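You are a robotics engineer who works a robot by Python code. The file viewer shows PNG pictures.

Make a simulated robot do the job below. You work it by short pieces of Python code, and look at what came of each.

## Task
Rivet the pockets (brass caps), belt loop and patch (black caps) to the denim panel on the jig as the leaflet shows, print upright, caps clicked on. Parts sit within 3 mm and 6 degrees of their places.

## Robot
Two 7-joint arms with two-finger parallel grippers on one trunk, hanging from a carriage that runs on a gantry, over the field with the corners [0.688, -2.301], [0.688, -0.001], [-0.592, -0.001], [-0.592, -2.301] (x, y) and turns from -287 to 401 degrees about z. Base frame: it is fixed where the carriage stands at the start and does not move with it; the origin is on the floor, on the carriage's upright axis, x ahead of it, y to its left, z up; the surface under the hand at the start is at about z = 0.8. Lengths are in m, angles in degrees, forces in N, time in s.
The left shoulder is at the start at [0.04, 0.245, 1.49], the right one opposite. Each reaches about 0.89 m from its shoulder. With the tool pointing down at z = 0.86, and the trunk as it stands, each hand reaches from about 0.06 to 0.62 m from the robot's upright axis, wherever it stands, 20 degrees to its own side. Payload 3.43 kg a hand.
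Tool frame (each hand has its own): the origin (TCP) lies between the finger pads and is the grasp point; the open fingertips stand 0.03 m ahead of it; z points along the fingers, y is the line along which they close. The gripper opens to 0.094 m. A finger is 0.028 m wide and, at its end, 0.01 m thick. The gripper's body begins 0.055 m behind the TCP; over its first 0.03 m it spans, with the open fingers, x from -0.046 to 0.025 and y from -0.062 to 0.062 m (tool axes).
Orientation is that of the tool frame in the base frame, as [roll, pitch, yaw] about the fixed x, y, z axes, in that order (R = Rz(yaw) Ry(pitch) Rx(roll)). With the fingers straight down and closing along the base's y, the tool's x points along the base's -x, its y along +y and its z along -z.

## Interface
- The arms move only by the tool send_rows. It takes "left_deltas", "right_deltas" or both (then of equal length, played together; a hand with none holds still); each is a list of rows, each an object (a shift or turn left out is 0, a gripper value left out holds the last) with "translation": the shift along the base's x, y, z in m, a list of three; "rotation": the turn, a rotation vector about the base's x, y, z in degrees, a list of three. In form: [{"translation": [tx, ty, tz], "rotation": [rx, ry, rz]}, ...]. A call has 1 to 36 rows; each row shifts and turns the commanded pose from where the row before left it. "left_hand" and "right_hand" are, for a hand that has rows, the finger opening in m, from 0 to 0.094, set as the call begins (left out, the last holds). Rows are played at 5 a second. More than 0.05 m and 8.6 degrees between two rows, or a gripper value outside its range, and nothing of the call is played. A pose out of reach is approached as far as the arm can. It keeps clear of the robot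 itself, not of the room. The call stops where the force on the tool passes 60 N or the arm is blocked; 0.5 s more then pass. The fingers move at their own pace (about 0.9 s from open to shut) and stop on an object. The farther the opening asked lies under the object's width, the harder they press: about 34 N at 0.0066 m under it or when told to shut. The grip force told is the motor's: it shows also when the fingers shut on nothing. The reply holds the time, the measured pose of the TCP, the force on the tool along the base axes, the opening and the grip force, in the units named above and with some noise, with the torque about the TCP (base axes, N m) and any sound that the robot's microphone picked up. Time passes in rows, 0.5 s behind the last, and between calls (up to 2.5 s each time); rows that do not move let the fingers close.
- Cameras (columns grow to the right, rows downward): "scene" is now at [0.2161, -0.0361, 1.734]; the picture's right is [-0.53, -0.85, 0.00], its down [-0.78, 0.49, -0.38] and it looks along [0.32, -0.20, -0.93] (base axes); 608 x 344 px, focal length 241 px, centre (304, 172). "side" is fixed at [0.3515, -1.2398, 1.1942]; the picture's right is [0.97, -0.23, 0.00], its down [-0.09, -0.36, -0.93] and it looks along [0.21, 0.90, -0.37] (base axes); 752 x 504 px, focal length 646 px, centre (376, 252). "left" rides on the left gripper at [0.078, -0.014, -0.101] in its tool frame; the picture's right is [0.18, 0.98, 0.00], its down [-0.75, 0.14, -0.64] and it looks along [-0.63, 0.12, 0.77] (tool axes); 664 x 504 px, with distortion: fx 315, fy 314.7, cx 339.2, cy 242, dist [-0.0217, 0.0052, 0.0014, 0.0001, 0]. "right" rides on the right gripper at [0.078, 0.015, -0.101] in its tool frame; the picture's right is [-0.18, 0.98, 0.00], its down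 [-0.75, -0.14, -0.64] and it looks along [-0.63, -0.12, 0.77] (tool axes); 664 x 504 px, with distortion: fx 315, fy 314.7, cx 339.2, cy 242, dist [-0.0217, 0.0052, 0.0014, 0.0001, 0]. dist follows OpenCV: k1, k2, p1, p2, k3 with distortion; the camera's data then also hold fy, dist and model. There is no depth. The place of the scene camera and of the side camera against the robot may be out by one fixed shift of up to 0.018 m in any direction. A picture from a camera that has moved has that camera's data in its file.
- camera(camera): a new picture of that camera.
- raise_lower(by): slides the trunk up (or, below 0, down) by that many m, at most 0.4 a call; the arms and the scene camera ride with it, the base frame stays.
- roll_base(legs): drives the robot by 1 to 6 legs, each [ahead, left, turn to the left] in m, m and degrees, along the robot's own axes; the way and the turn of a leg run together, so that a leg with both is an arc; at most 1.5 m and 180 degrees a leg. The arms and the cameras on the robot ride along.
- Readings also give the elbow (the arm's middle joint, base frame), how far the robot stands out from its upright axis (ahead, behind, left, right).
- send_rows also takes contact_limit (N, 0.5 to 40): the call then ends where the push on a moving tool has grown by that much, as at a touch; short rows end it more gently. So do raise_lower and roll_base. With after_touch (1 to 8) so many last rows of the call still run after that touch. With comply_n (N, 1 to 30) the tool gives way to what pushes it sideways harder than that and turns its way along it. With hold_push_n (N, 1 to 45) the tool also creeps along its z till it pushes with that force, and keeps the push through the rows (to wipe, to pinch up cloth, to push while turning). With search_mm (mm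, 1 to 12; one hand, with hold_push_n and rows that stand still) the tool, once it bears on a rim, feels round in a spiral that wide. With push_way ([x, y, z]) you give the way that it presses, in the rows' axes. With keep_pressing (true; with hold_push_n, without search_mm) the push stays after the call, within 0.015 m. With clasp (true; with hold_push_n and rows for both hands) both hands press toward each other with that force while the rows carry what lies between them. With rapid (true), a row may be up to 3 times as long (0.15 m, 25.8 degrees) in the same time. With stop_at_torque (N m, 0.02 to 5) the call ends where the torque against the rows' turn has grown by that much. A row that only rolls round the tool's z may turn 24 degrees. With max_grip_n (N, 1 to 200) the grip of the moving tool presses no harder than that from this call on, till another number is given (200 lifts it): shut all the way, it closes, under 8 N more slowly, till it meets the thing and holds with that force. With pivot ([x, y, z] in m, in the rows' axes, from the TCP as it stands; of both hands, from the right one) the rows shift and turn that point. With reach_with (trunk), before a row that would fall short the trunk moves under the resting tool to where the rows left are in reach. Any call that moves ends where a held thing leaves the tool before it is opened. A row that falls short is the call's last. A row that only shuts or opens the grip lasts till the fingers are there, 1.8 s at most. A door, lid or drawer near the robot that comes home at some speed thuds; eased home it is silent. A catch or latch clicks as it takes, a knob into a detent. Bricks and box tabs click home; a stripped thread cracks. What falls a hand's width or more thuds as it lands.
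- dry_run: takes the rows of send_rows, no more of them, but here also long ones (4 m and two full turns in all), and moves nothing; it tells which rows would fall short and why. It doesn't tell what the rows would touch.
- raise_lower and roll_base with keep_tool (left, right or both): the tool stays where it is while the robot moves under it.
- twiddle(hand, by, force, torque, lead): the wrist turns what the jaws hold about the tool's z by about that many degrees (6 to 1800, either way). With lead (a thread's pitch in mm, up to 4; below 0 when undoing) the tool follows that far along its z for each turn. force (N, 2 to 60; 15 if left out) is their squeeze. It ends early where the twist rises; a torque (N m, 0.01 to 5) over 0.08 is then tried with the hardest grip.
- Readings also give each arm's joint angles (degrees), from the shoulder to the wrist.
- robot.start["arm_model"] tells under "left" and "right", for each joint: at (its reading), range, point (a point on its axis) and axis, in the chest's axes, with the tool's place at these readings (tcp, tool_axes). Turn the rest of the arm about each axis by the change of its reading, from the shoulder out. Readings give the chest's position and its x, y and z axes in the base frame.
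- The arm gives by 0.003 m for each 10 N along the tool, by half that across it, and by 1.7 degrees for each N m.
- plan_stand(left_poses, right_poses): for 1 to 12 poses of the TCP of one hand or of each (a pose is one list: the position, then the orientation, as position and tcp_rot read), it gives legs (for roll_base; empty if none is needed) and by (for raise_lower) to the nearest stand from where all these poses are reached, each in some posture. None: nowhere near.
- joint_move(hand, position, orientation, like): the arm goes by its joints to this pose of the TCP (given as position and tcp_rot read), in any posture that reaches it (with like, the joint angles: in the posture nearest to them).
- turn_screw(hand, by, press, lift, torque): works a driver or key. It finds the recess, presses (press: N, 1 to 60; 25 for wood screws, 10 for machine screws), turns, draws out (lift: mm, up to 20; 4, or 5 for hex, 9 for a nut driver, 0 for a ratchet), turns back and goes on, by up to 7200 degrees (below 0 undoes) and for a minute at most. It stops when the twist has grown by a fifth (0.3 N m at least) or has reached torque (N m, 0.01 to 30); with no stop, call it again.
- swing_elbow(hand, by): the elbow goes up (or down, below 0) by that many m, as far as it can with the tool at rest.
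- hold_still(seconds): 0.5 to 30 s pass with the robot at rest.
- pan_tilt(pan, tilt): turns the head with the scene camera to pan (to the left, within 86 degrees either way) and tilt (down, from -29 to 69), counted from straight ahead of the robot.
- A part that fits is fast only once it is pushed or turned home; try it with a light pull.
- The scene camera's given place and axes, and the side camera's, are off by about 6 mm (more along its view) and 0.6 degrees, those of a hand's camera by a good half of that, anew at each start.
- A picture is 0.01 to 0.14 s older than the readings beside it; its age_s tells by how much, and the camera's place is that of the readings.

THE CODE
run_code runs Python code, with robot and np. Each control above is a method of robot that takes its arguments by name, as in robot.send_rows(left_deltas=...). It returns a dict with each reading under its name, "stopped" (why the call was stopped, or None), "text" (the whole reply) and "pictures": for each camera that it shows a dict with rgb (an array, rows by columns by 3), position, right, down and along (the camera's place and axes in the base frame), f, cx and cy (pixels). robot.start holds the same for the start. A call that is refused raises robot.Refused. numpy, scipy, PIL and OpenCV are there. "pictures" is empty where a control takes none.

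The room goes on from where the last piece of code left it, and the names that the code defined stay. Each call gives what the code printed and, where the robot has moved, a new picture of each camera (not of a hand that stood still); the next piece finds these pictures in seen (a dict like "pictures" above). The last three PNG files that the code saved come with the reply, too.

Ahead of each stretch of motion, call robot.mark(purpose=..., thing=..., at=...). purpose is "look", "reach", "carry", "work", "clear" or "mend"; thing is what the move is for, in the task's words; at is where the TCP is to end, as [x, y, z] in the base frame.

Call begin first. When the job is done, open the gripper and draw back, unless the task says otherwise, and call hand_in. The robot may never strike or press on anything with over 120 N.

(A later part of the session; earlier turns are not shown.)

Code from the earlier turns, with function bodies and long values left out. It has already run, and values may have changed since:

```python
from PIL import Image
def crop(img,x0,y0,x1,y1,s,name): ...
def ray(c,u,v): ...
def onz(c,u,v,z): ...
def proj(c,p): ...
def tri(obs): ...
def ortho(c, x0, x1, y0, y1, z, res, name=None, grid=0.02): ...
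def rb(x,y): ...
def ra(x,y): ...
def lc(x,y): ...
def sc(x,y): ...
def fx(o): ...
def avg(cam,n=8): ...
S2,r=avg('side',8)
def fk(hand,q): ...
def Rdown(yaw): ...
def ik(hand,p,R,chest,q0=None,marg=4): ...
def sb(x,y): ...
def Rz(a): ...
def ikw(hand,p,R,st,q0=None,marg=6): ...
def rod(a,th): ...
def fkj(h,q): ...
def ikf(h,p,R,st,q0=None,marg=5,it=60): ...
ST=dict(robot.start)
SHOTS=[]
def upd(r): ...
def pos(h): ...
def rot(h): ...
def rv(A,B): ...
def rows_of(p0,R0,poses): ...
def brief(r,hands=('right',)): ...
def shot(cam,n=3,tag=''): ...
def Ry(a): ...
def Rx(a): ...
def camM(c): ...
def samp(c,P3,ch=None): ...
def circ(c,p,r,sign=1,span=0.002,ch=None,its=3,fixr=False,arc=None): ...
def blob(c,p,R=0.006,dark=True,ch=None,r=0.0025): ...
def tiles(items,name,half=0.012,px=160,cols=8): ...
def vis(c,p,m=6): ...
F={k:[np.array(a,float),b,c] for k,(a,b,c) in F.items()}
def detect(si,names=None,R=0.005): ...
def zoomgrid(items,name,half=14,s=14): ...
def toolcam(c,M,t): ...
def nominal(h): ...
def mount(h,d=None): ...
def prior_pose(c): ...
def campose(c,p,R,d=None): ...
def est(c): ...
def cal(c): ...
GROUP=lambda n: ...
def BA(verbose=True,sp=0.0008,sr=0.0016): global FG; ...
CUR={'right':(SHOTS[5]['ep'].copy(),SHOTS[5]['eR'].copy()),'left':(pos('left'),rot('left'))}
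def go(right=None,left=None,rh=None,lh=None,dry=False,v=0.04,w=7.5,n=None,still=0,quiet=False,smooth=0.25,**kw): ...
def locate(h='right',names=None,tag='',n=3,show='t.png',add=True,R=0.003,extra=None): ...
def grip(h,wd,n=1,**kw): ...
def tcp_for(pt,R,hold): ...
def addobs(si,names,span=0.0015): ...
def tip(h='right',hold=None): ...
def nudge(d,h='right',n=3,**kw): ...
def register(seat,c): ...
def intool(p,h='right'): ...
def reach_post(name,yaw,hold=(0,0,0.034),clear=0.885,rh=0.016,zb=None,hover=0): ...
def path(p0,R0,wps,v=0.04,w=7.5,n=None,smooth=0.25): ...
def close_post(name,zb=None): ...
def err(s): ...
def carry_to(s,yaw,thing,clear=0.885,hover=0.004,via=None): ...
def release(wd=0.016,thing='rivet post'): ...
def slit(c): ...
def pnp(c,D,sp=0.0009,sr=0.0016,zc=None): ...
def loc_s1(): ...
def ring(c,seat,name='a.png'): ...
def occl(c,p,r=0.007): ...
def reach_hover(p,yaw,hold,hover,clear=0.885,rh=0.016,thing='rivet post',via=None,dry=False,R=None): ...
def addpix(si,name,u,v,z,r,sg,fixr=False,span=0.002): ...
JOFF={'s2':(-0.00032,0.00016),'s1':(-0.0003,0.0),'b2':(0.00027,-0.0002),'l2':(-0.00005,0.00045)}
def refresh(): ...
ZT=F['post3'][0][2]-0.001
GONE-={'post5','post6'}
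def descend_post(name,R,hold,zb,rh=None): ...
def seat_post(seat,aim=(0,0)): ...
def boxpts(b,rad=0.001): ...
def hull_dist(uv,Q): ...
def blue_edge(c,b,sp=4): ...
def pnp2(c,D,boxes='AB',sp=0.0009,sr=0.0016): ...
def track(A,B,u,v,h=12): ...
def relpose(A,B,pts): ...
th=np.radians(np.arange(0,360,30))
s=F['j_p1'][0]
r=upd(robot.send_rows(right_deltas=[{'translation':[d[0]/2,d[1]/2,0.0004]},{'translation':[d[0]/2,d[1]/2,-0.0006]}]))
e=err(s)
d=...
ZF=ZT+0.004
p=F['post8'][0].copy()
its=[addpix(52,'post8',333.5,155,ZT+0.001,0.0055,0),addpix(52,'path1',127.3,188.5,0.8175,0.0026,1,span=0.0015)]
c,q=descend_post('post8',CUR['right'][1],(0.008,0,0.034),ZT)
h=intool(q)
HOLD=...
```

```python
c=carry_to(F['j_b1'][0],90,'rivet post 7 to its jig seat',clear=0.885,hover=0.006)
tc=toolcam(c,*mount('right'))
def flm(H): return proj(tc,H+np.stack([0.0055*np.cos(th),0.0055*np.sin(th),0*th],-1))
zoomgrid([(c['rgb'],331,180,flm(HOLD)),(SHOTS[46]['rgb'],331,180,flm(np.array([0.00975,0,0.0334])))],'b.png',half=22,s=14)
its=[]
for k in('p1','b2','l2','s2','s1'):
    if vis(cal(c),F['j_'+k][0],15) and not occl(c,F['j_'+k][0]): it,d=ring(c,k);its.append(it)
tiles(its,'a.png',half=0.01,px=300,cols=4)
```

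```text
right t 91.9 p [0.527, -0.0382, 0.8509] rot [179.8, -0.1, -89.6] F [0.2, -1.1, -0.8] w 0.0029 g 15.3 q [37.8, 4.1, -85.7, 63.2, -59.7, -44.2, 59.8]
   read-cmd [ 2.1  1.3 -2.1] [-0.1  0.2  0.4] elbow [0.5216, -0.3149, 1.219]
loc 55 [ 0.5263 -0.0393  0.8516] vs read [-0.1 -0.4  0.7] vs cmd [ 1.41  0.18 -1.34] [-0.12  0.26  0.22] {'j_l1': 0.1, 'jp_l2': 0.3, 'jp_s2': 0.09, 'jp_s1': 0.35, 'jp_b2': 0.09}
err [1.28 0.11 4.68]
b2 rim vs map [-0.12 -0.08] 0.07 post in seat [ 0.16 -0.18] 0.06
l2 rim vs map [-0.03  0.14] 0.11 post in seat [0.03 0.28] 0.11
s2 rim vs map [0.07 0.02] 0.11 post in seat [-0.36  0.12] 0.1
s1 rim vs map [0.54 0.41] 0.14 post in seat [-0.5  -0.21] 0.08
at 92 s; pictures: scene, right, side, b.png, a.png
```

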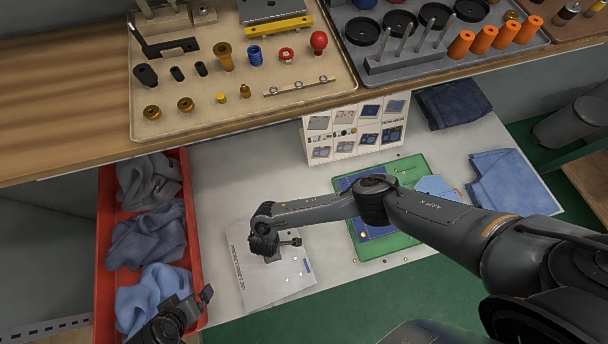

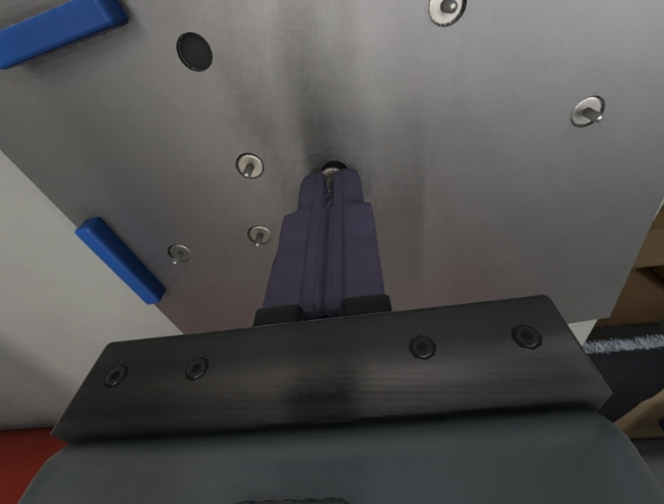

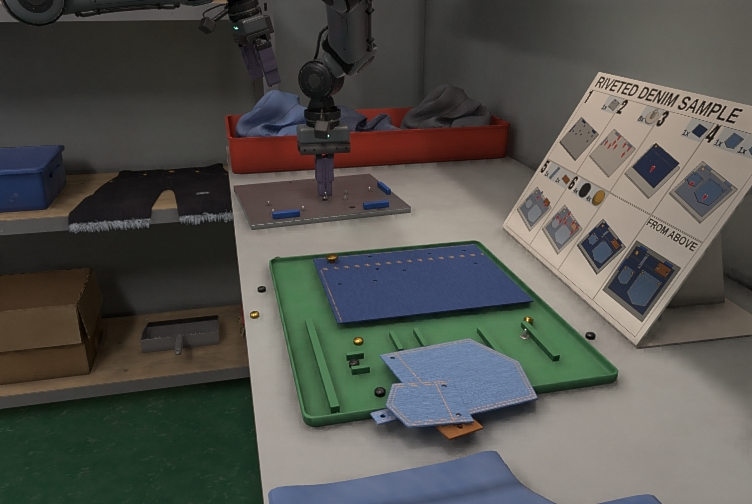

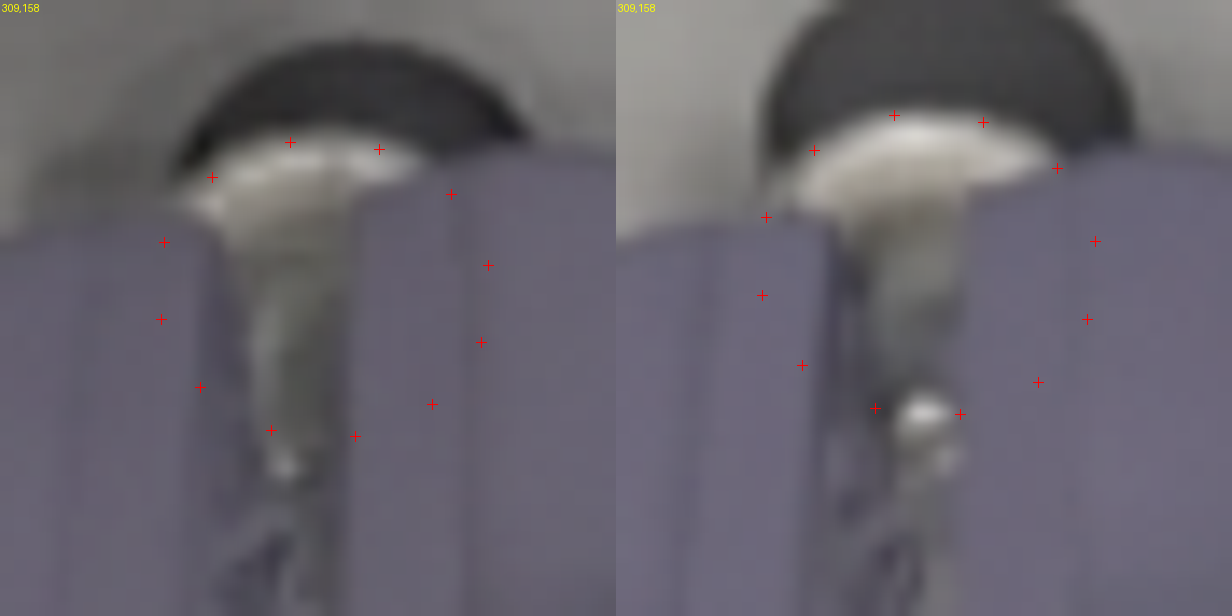

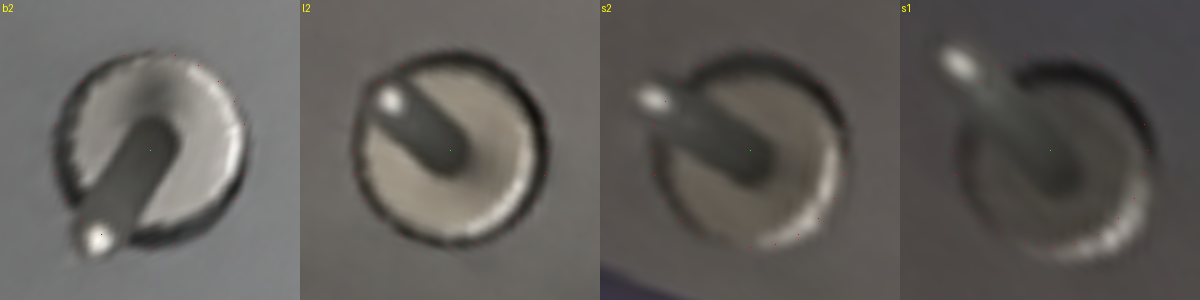

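```python
HOLD[0]=0.00815
e=seat_post('b1')
c=SHOTS[-1];zoomgrid([(c['rgb'],331,180,[])],'b.png',half=22,s=14)
```

```text
loc 56 [ 0.5252 -0.0402  0.8511] vs read [-0.6  0.5 -0.4] vs cmd [ 0.03 -0.91  1.11] [ 0.06  0.   -0.01] {'j_l1': 0.07, 'jp_l2': 0.32, 'jp_s2': 0.03, 'jp_s1': 0.32, 'jp_b2': 0.08}
err [ 0.22 -0.89  4.1 ]
stopped in row 6 (right hand): the force on the tool changed by as much as was asked; the commanded pose now lies on the row's line, as far along as the tool got [0.1, 0.8, 0.8]
loc 57 [ 0.5251 -0.0388  0.8446] vs read [-0.2 -0.5  0.3] vs cmd [-0.48 -0.09  0.59] [-0.01  0.02 -0.2 ] {'j_l1': 0.14, 'jp_l2': 0.42, 'jp_s2': 0.08, 'jp_s1': 0.36, 'jp_b2': 0.13}
err [ 0.12  0.45 -2.37]
at 95 s; pictures: scene, right, side, b.png
```

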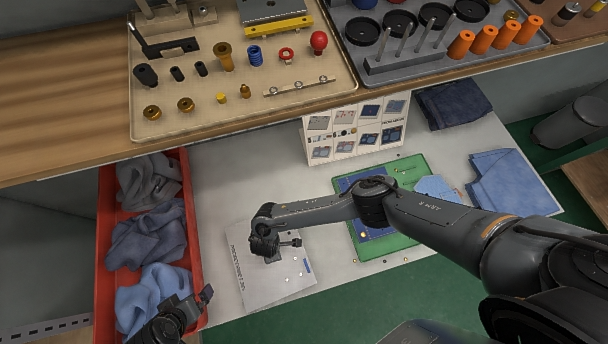

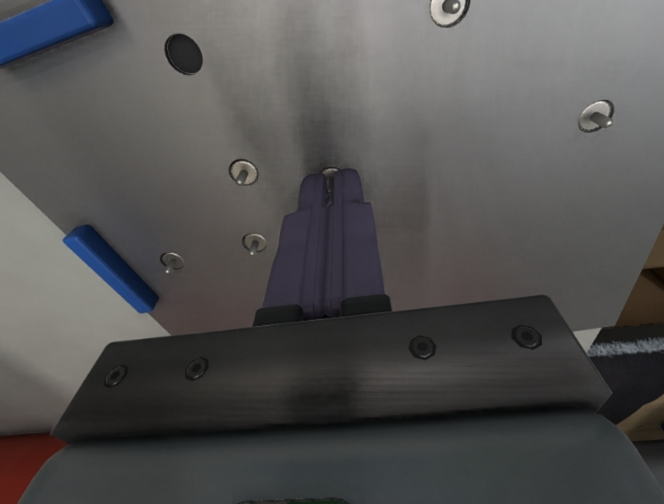

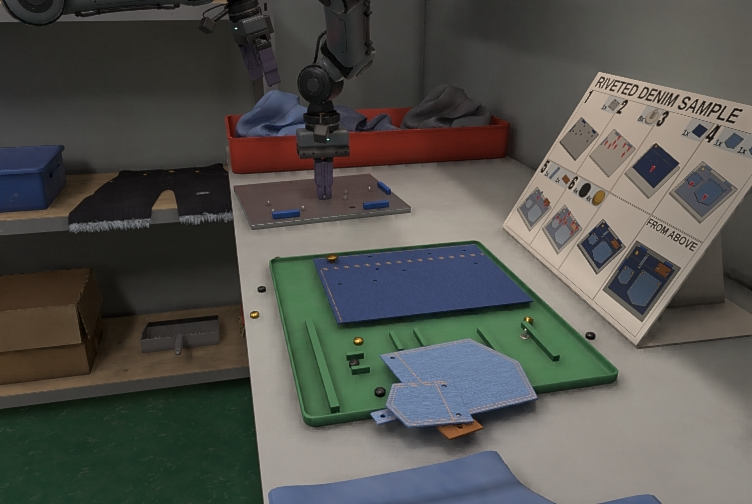

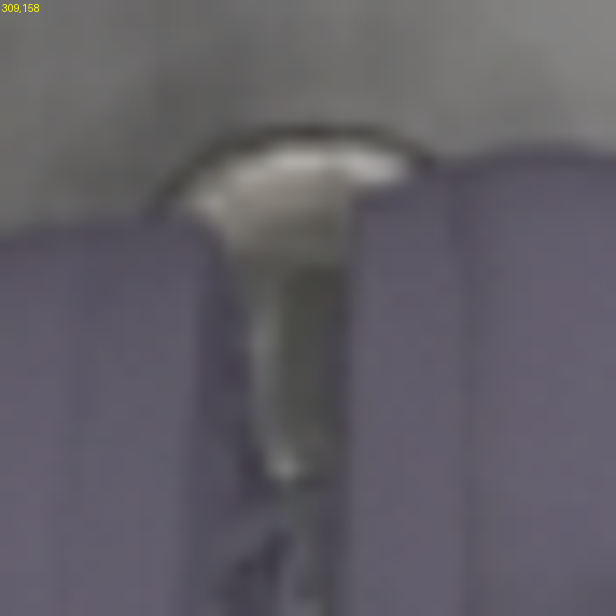

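```python
release(0.016);c=locate(tag='b1 open',show=None,names=[k for k in F if k!='j_b1']);it,d=ring(c,'b1')
JOFF['b1']=(0.0001,0.0002);F['jp_b1']=[None,0.00555,-1];JOFF['l2']=(0,0.00035);refresh();GONE.add('j_b1')
p=np.array([0.6738,-0.6240,ZF])
reach_hover(p,180,(0.009,0,0.034),0.025,clear=0.885,dry=True)
q,e_=ikf('right',p+[-0.009,0,0.06],Rdown(180),(0.2153,-0.1523,1.49,15.6),ST['right_joint angles']);print(q,e_,(Rz(15.6)@fkj('right',q)[3].T).T+[0.2153,-0.1523,1.49])
```

```text
open 0.0163 None
loc 58 [ 0.5251 -0.0389  0.8445] vs read [-0.2 -0.4  0.3] vs cmd [ 0.02 -0.12 -0.11] [-0.01  0.    0.  ] {'j_l1': 0.12, 'jp_l2': 0.31, 'jp_s1': 0.39, 'jp_b2': 0.13}
b1 rim vs map [-0.01 -0.2 ] 0.06 post in seat [-0.04  0.26] 0.08
20 every row is in reach
[ 36.43387663  66.76189811 -89.60273814  66.9318958  -36.7975227
  -0.24203709 -74.41878371] 2.3445230822639893e-13 [[ 0.30040342 -0.30836296  1.49      ]
 [ 0.32003456 -0.37867383  1.49      ]
 [ 0.36806711 -0.46224751  1.45773354]
 [ 0.49349182 -0.64058856  1.35938009]
 [ 0.66500131 -0.62424483  1.13266196]
 [ 0.66483255 -0.62394381  1.05446439]
 [ 0.66485401 -0.62400549  0.99946434]]
at 95 s; pictures: scene, right, side
```

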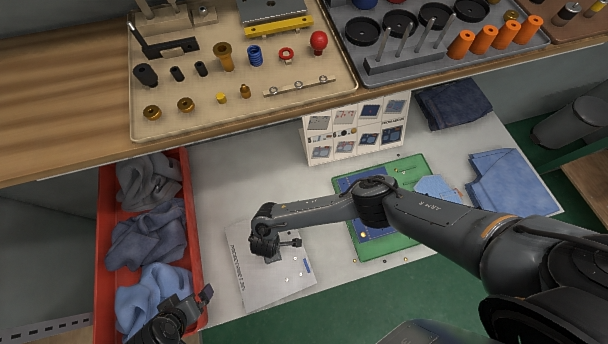

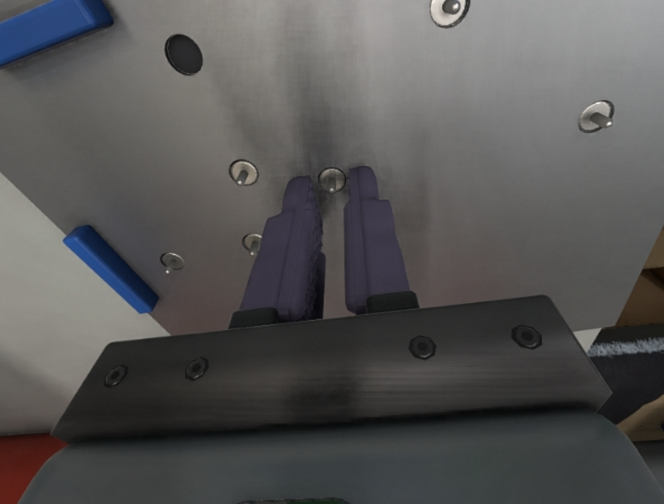

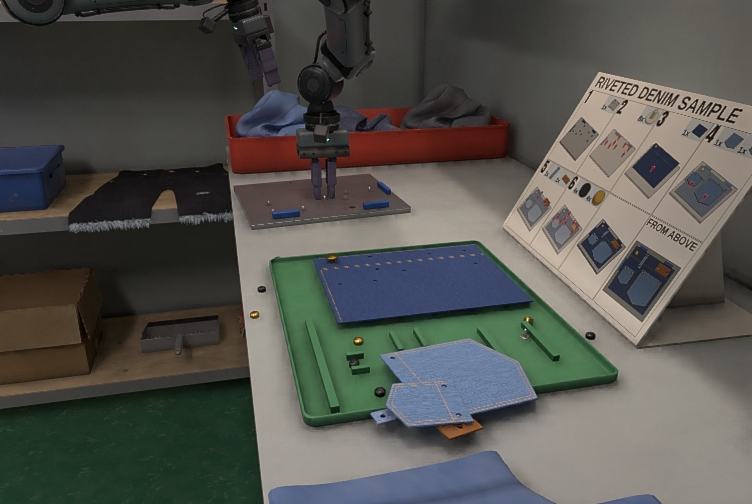

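```python
reach_hover(p,180,(0.009,0,0.034),0.025,clear=0.885)
c=locate(tag='over post7',n=4)
cc=cal(c);ortho(cc,0.60,0.78,-0.72,-0.53,0.8055,0.0002,'a.png',grid=0.01)
```

```text
right t 99.1 p [0.6637, -0.6239, 0.8618] rot [-180.0, 0.1, -0.1] F [-0.2, 0.7, 0.0] w 0.0163 g 0.1 q [47.6, 65.8, -108.0, 67.6, -31.0, 3.1, -67.8]
   read-cmd [-1.1  0.1 -1.7] [ 0.   0.1 -0.1] elbow [0.5133, -0.6343, 1.3705]
loc 59 [ 0.6631 -0.6244  0.862 ] vs read [-1.2  0.1  0.6] vs cmd [-1.65 -0.45 -1.44] [-0.06  0.08 -0.02] {'ph_l1': 0.32, 'ph_b1': 0.25, 'smh2': 0.09}
at 99 s; pictures: scene, right, side, t.png, a.png
```

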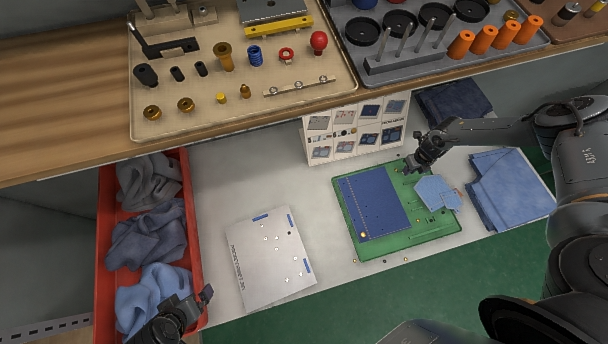

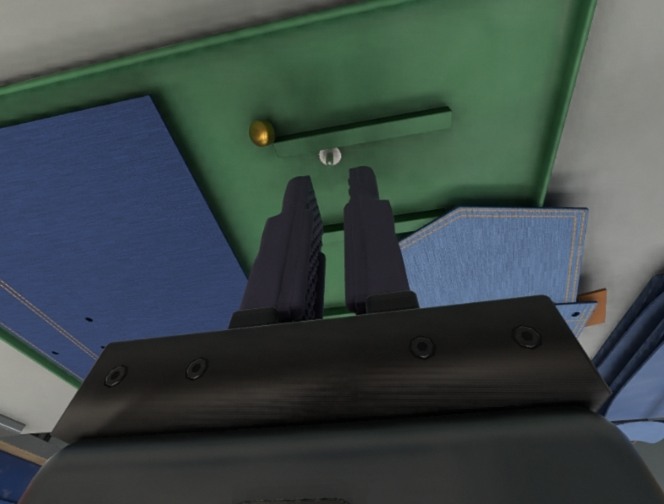

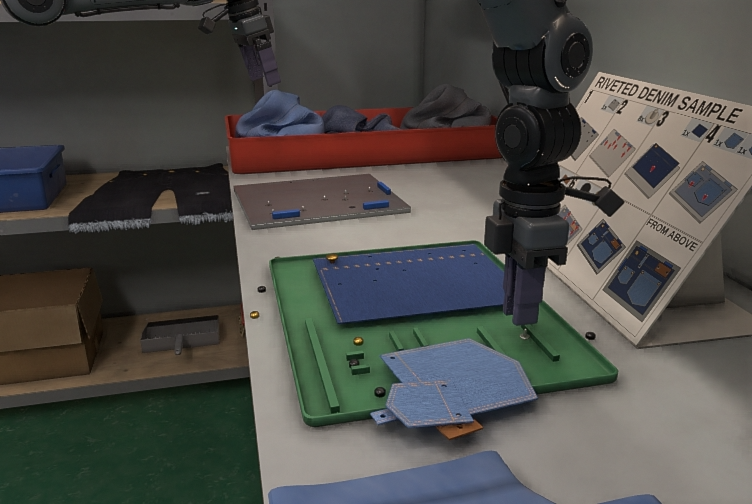

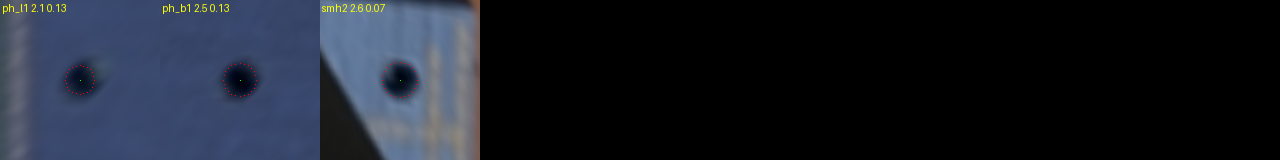

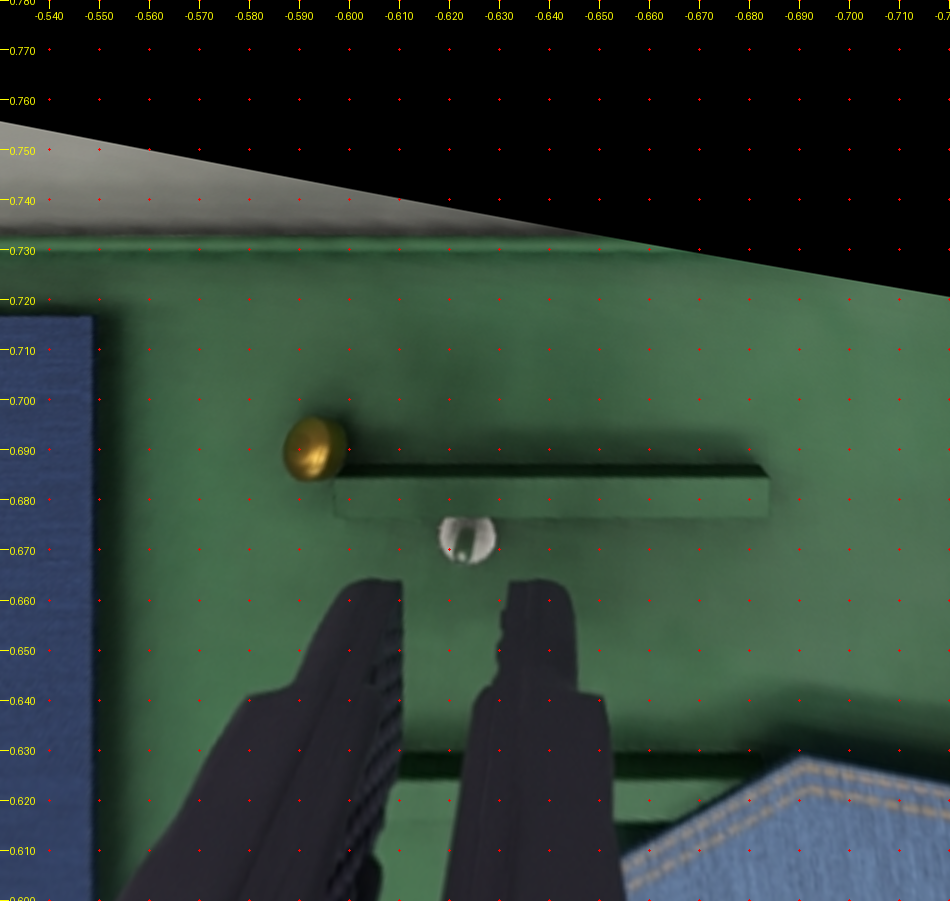

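```python
it=addpix(59,'post7',330,156,ZF+0.001,0.0056,-1,fixr=True,span=0.0012);F['post7']=[it[1].copy(),0.0056,-1];GONE.discard('post7')
R=CUR['right'][1];p=F['post7'][0].copy();p[2]=ZF;T=tcp_for(p,R,np.array([0.0098,0,0.034]))
r=go(right=[(T+[0,0,0.014],R),(T,R)],v=0.012,contact_limit=5)
c=locate(tag='at post7',show=None,names=[k for k in F if k!='post7'])
cc=cal(c);q,r2,e=circ(cc,F['post7'][0],0.0056,-1,span=0.0015,fixr=True,arc=(70,290));h=intool(q);print(np.round(h*1e3,2),np.round(intool(F['post7'][0])*1e3,2))
tiles([(cc,q,0.0055,'7')],'a.png',half=0.02,px=500,cols=1)
if not r['stopped'] and 0.0312<h[2]<0.035 and abs(h[1])<0.0025 and 0.007<h[0]<0.011:
    F['post7'][0]=q.copy();HOLD=close_post('post7',zb=ZF)
```

```text
59 post7 [ 0.6729 -0.6234  0.8055] 5.6 0.06
right t 100.8 p [0.6648, -0.623, 0.8402] rot [180.0, 0.2, 0.0] F [0.7, 1.2, 0.3] w 0.0163 g 0.1 q [45.1, 62.1, -108.0, 62.4, -28.9, 4.8, -67.5]
   read-cmd [1.6 0.4 1.7] [0.06 0.12 0.02] elbow [0.5169, -0.6207, 1.3507]
loc 60 [ 0.6638 -0.6233  0.8398] vs read [-2.  -0.2 -0.6] vs cmd [0.6  0.12 1.34] [-0.01  0.06 -0.03] {'ph_l1': 0.14, 'ph_b1': 0.03, 'smh2': 0.11}
[ 9.36  0.18 34.33] [ 9.24  0.1  34.33]
right t 102.2 p [0.6648, -0.6229, 0.8402] rot [180.0, 0.2, 0.0] F [0.0, -0.7, 0.0] w 0.0025 g 34.1 q [45.1, 62.1, -108.0, 62.4, -28.9, 4.8, -67.5]
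loc 61 [ 0.6637 -0.6232  0.8398] vs read [-2.  -0.2 -0.6] vs cmd [-0.06  0.03  0.  ] [-0.01  0.    0.  ] {'ph_l1': 0.15, 'ph_b1': 0.03, 'smh2': 0.12}
hold [ 9.43  0.2  35.33]
at 102 s; pictures: scene, right, side, a.png, b.png
```

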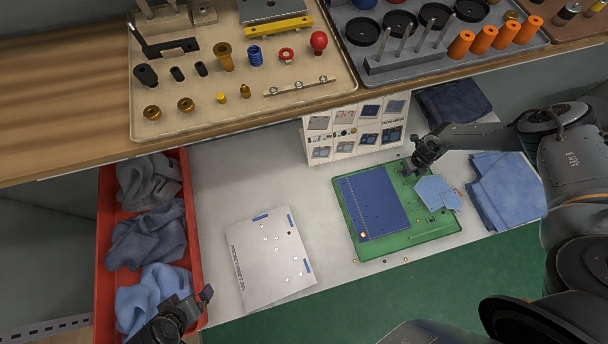

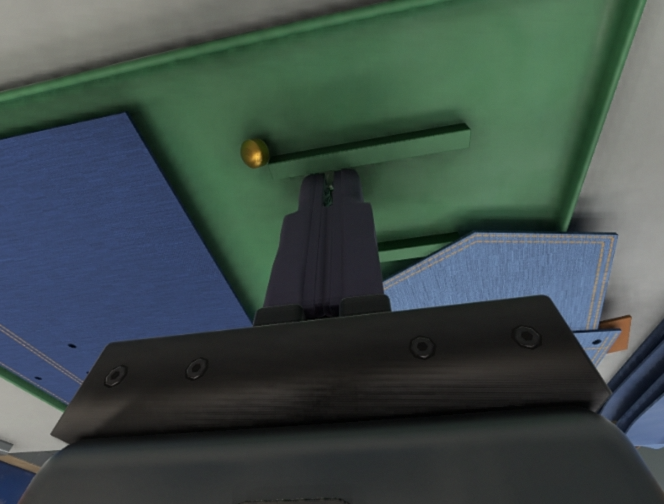

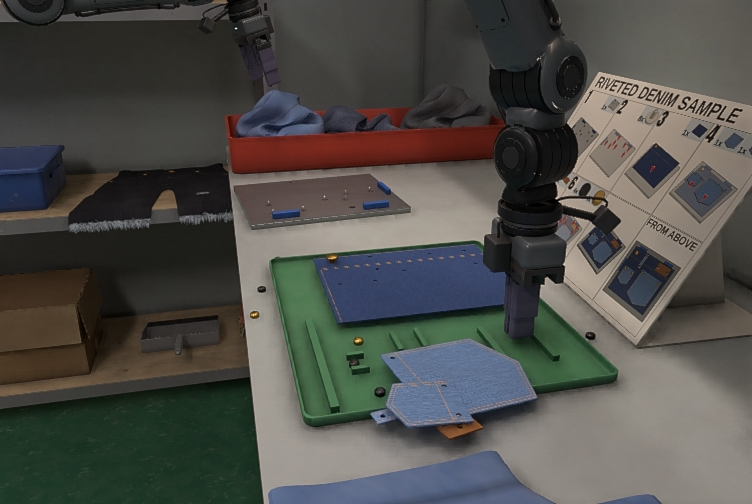

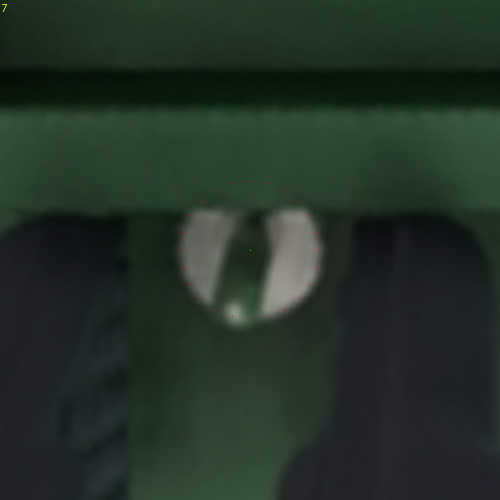

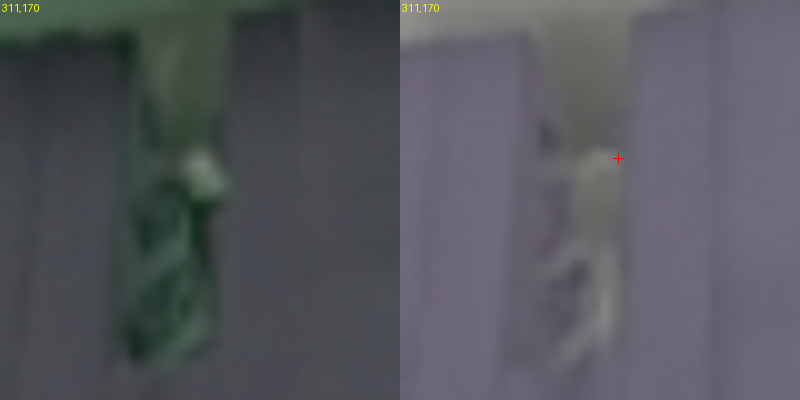

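```python
c=carry_to(F['j_l1'][0],180,'rivet post 8 to its jig seat',clear=0.885,hover=0.006)
zoomgrid([(c['rgb'],331,180,flm(HOLD)),(SHOTS[46]['rgb'],331,180,flm(np.array([0.00975,0,0.0334])))],'b.png',half=22,s=14)
its=[]
for k in('p1','b2','l2','s2','s1','b1'):
    if vis(cal(c),F['j_'+k][0],15) and not occl(c,F['j_'+k][0]): it,d=ring(c,k);its.append(it)
tiles(its,'a.png',half=0.01,px=300,cols=4)
```

```text
right t 106.1 p [0.5592, -0.1065, 0.8519] rot [180.0, 0.2, 0.0] F [0.1, -0.3, -0.4] w 0.003 g 14.4 q [47.5, 13.7, -100.4, 72.9, -56.0, -32.8, -21.5]
   read-cmd [ 1.4 -0.5 -1.4] [-0.   0.2  0. ] elbow [0.5682, -0.3618, 1.2596]
loc 62 [ 0.5592 -0.1076  0.8527] vs read [-0.1 -1.2 -0. ] vs cmd [ 1.36 -1.53 -0.65] [ 0.01  0.15 -0.01] {'jp_l2': 0.46, 'jp_s2': 0.3, 'jp_s1': 0.2, 'jp_b1': 0.43}
err [ 1.27 -1.53  5.33]
l2 rim vs map [ 0.43 -0.2 ] 0.11 post in seat [-0.16  0.39] 0.09
s2 rim vs map [-0.06  0.11] 0.18 post in seat [-0.11 -0.13] 0.12
s1 rim vs map [ 0.11 -0.13] 0.15 post in seat [-0.46  0.07] 0.06
b1 rim vs map [-0.27  0.02] 0.12 post in seat [ 0.05 -0.01] 0.11
at 106 s; pictures: scene, right, side, b.png, a.png
```

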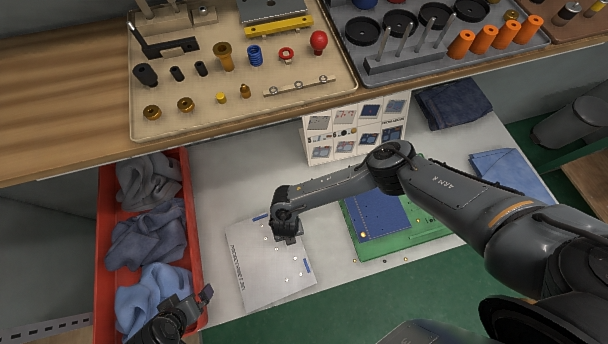

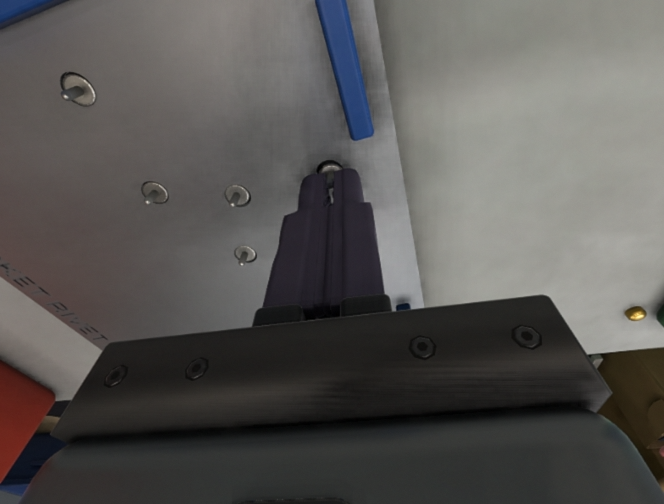

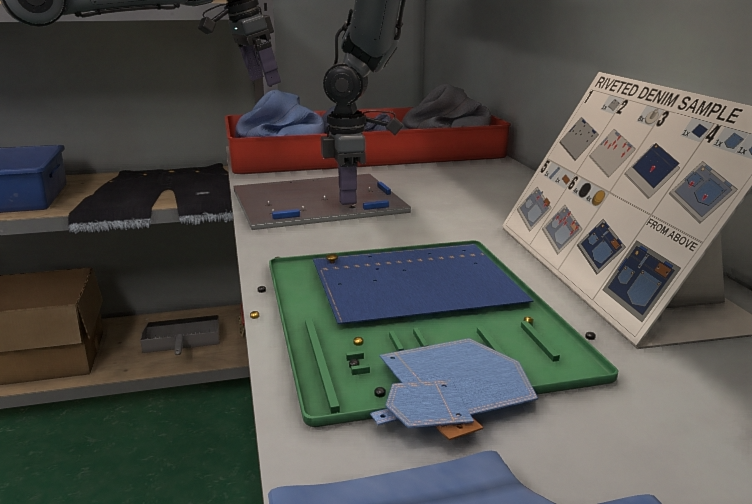

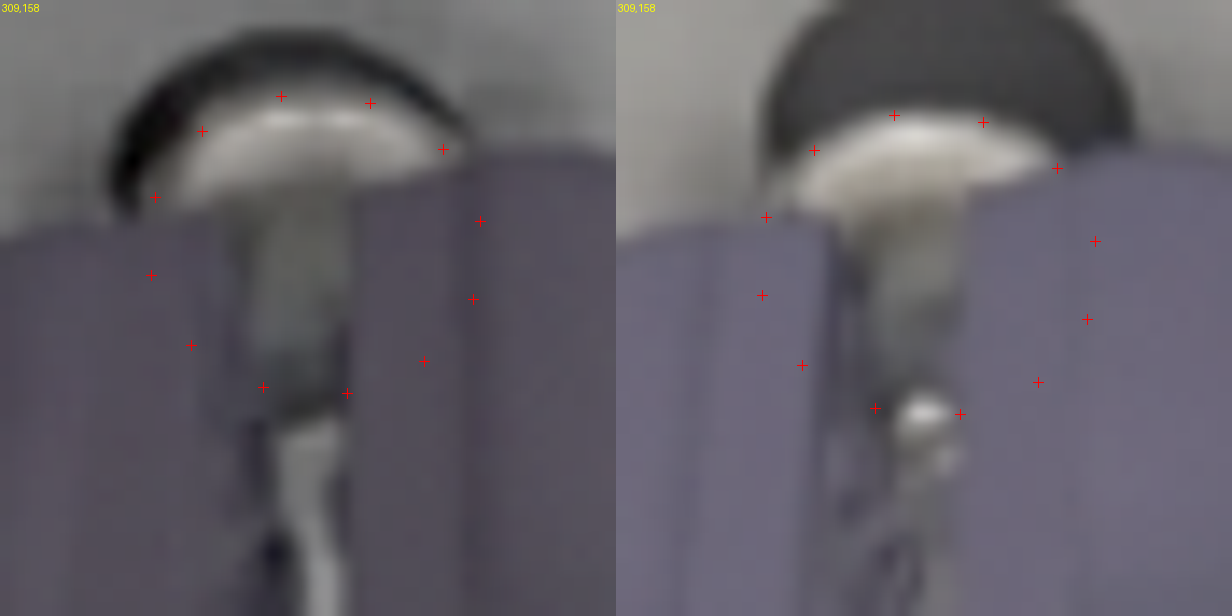

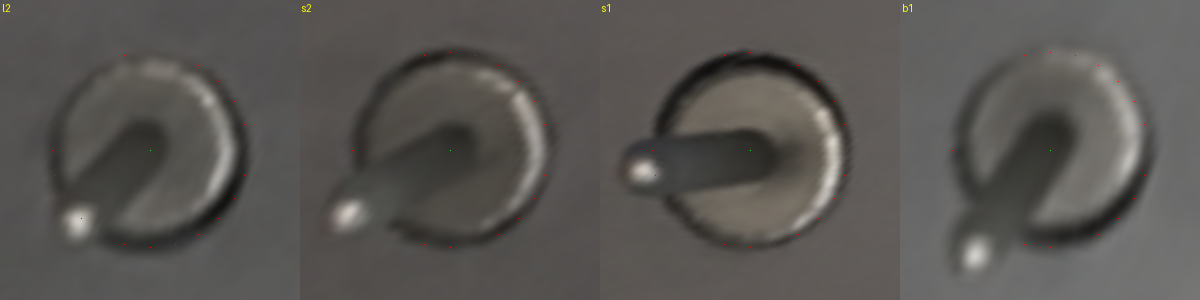

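```python
HOLD[0]=0.0098;s=F['j_l1'][0]
def arcerr(c):
    cc=cal(c);q,r2,e2=circ(cc,s,0.00645,1,span=0.0012,fixr=True,arc=(-55,60));print('arc vs map',np.round((q-s)*1e3,2),round(e2,2));return err(q)
e=arcerr(c);print(e*1e3)
nudge(np.r_[-0.9*e[:2],0.0025-e[2]],n=3,quiet=True);c=locate(tag='aim',show=None,add=False);e=err(s);print('err',np.round(e*1e3,2))
zoomgrid([(c['rgb'],331,180,flm(HOLD))],'b.png',half=22,s=14)
e2=arcerr(c);print(e2*1e3)
```

```text
arc vs map [ 0.22 -0.41  0.  ] 0.05
[ 1.4195127  -1.11790945  5.32610801]
loc 63 [ 0.5577 -0.1059  0.8504] vs read [-1.  -0.   0.6] vs cmd [-0.16  0.71  0.58] [-0.03 -0.07 -0.08] {'jp_l2': 0.4, 'jp_s2': 0.36, 'jp_s1': 0.18, 'jp_b1': 0.39}
err [0.25 0.15 3.1 ]
arc vs map [ 0.16 -0.36  0.  ] 0.04
[0.09027797 0.50725457 3.09668798]
at 107 s; pictures: scene, side, b.png
```

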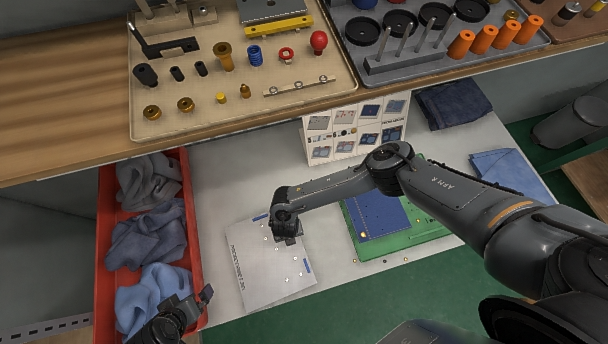

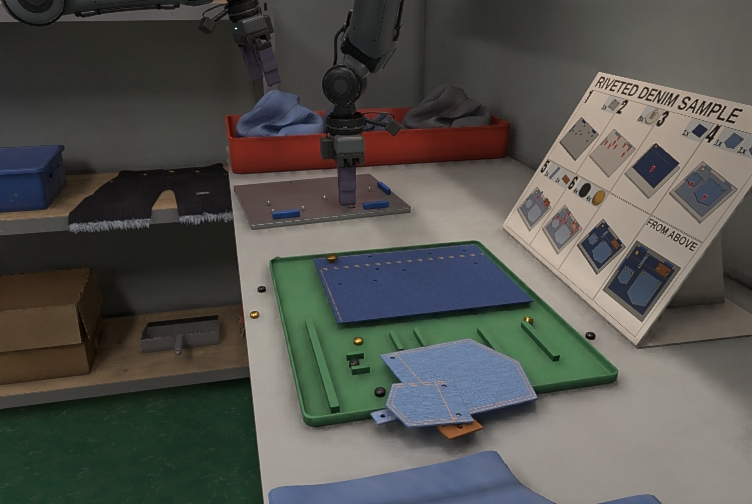

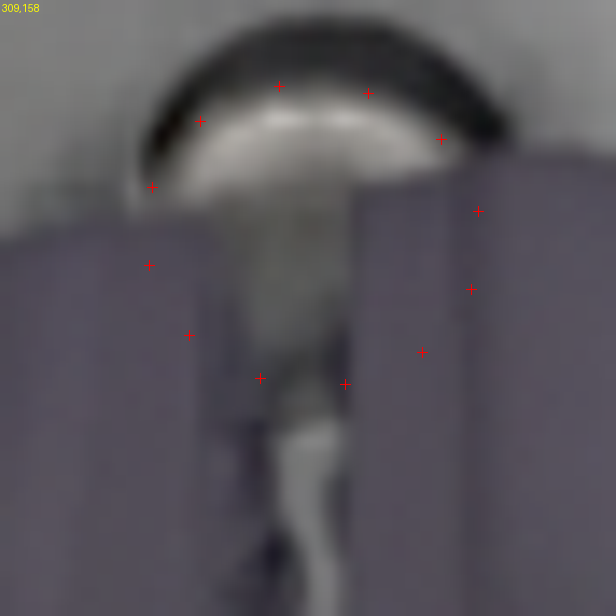

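```python
rows=[{'translation':[-0.0001,-0.0003,-0.0026]}]+[{'translation':[0,0,-0.0009]}]*5
r=upd(robot.send_rows(right_deltas=rows,contact_limit=4));print(r['stopped'],r['right_wrist_force']);CUR['right']=(pos('right'),rot('right'))
c=locate(tag='touch l1',show=None);e=err(s);print('err',np.round(e*1e3,2))
zoomgrid([(c['rgb'],331,180,flm(HOLD))],'b.png',half=22,s=14)
```

```text
stopped in row 5 (right hand): the force on the tool changed by as much as was asked; the commanded pose now lies on the row's line, as far along as the tool got [0.6, -0.6, 1.0]
loc 64 [ 0.5574 -0.1061  0.846 ] vs read [-0.7 -1.1  0.1] vs cmd [-0.01 -1.88  0.15] [-0.03 -0.04 -0.09] {'jp_l2': 0.33, 'jp_s2': 0.26, 'jp_s1': 0.17, 'jp_b1': 0.32}
err [-0.08 -0.07 -1.29]
at 108 s; pictures: scene, right, side, b.png
```

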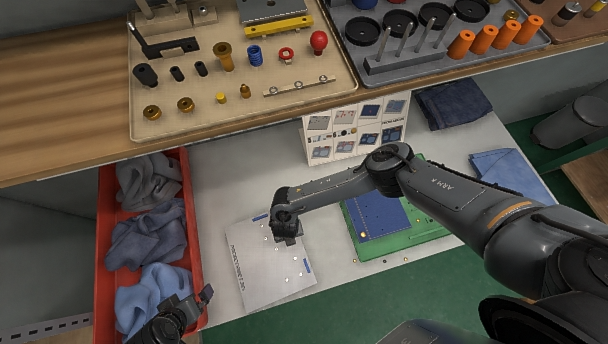

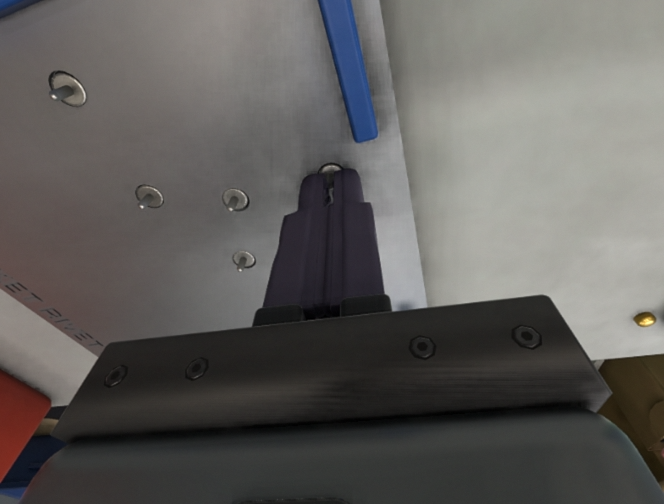

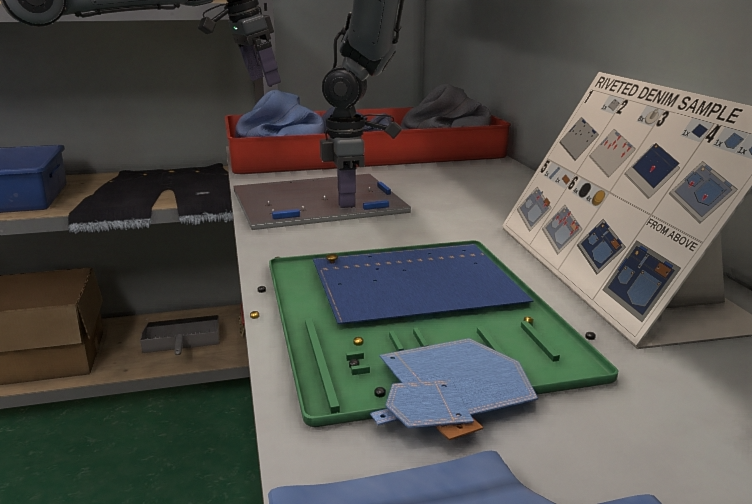

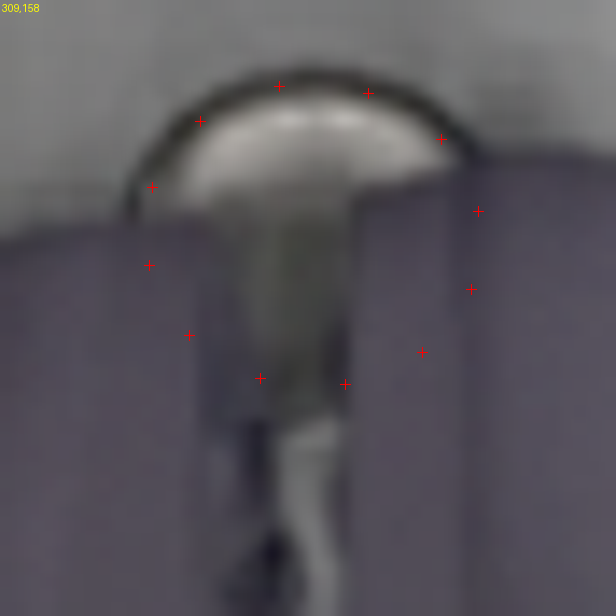

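```python
release(0.016);c=locate(tag='l1 open',show=None,names=[k for k in F if k!='j_l1']);it,d=ring(c,'l1')
JOFF['l1']=(-0.0001,0.0001);F['jp_l1']=[None,0.00555,-1];JOFF['s1']=(-0.0005,0.0);refresh();GONE.add('j_l1')
I=Image.new('RGB',(1500,1000))
for k,(i,u,v) in enumerate([(16,158,94),(43,528,266),(5,238,14),(1,438,116),(44,545,293)]):
    I.paste(Image.fromarray(SHOTS[i]['rgb']).crop((u-40,v-40,u+40,v+40)).resize((500,500),Image.BICUBIC),((k%3)*500,(k//3)*500))
I.paste(Image.fromarray(S2['rgb']).crop((322,248,342,268)).resize((500,500),Image.BICUBIC),(1000,500))
I.save('a.png')
b,e_=tri([(cal(SHOTS[16]),157,94),(cal(SHOTS[43]),528,267),(cal(SHOTS[5]),238,13),(cal(SHOTS[1]),437.7,115.8)]);print(b,e_)
```

```text
open 0.0158 None
loc 65 [ 0.5575 -0.1063  0.8463] vs read [-0.6 -1.3  0.4] vs cmd [ 0.13 -0.19  0.28] [-0.01  0.01  0.03] {'jp_l2': 0.24, 'jp_s2': 0.21, 'jp_s1': 0.13}
l1 rim vs map [ 0.07 -0.47] 0.09 post in seat [-0.57 -0.01] 0.12
[ 0.48486655 -0.36478011  0.82161056] [0.0009208293601875827, 0.0006016916183552796, 0.0012311561933241618, 0.0005165404566456003]
at 109 s; pictures: scene, right, side, a.png
```

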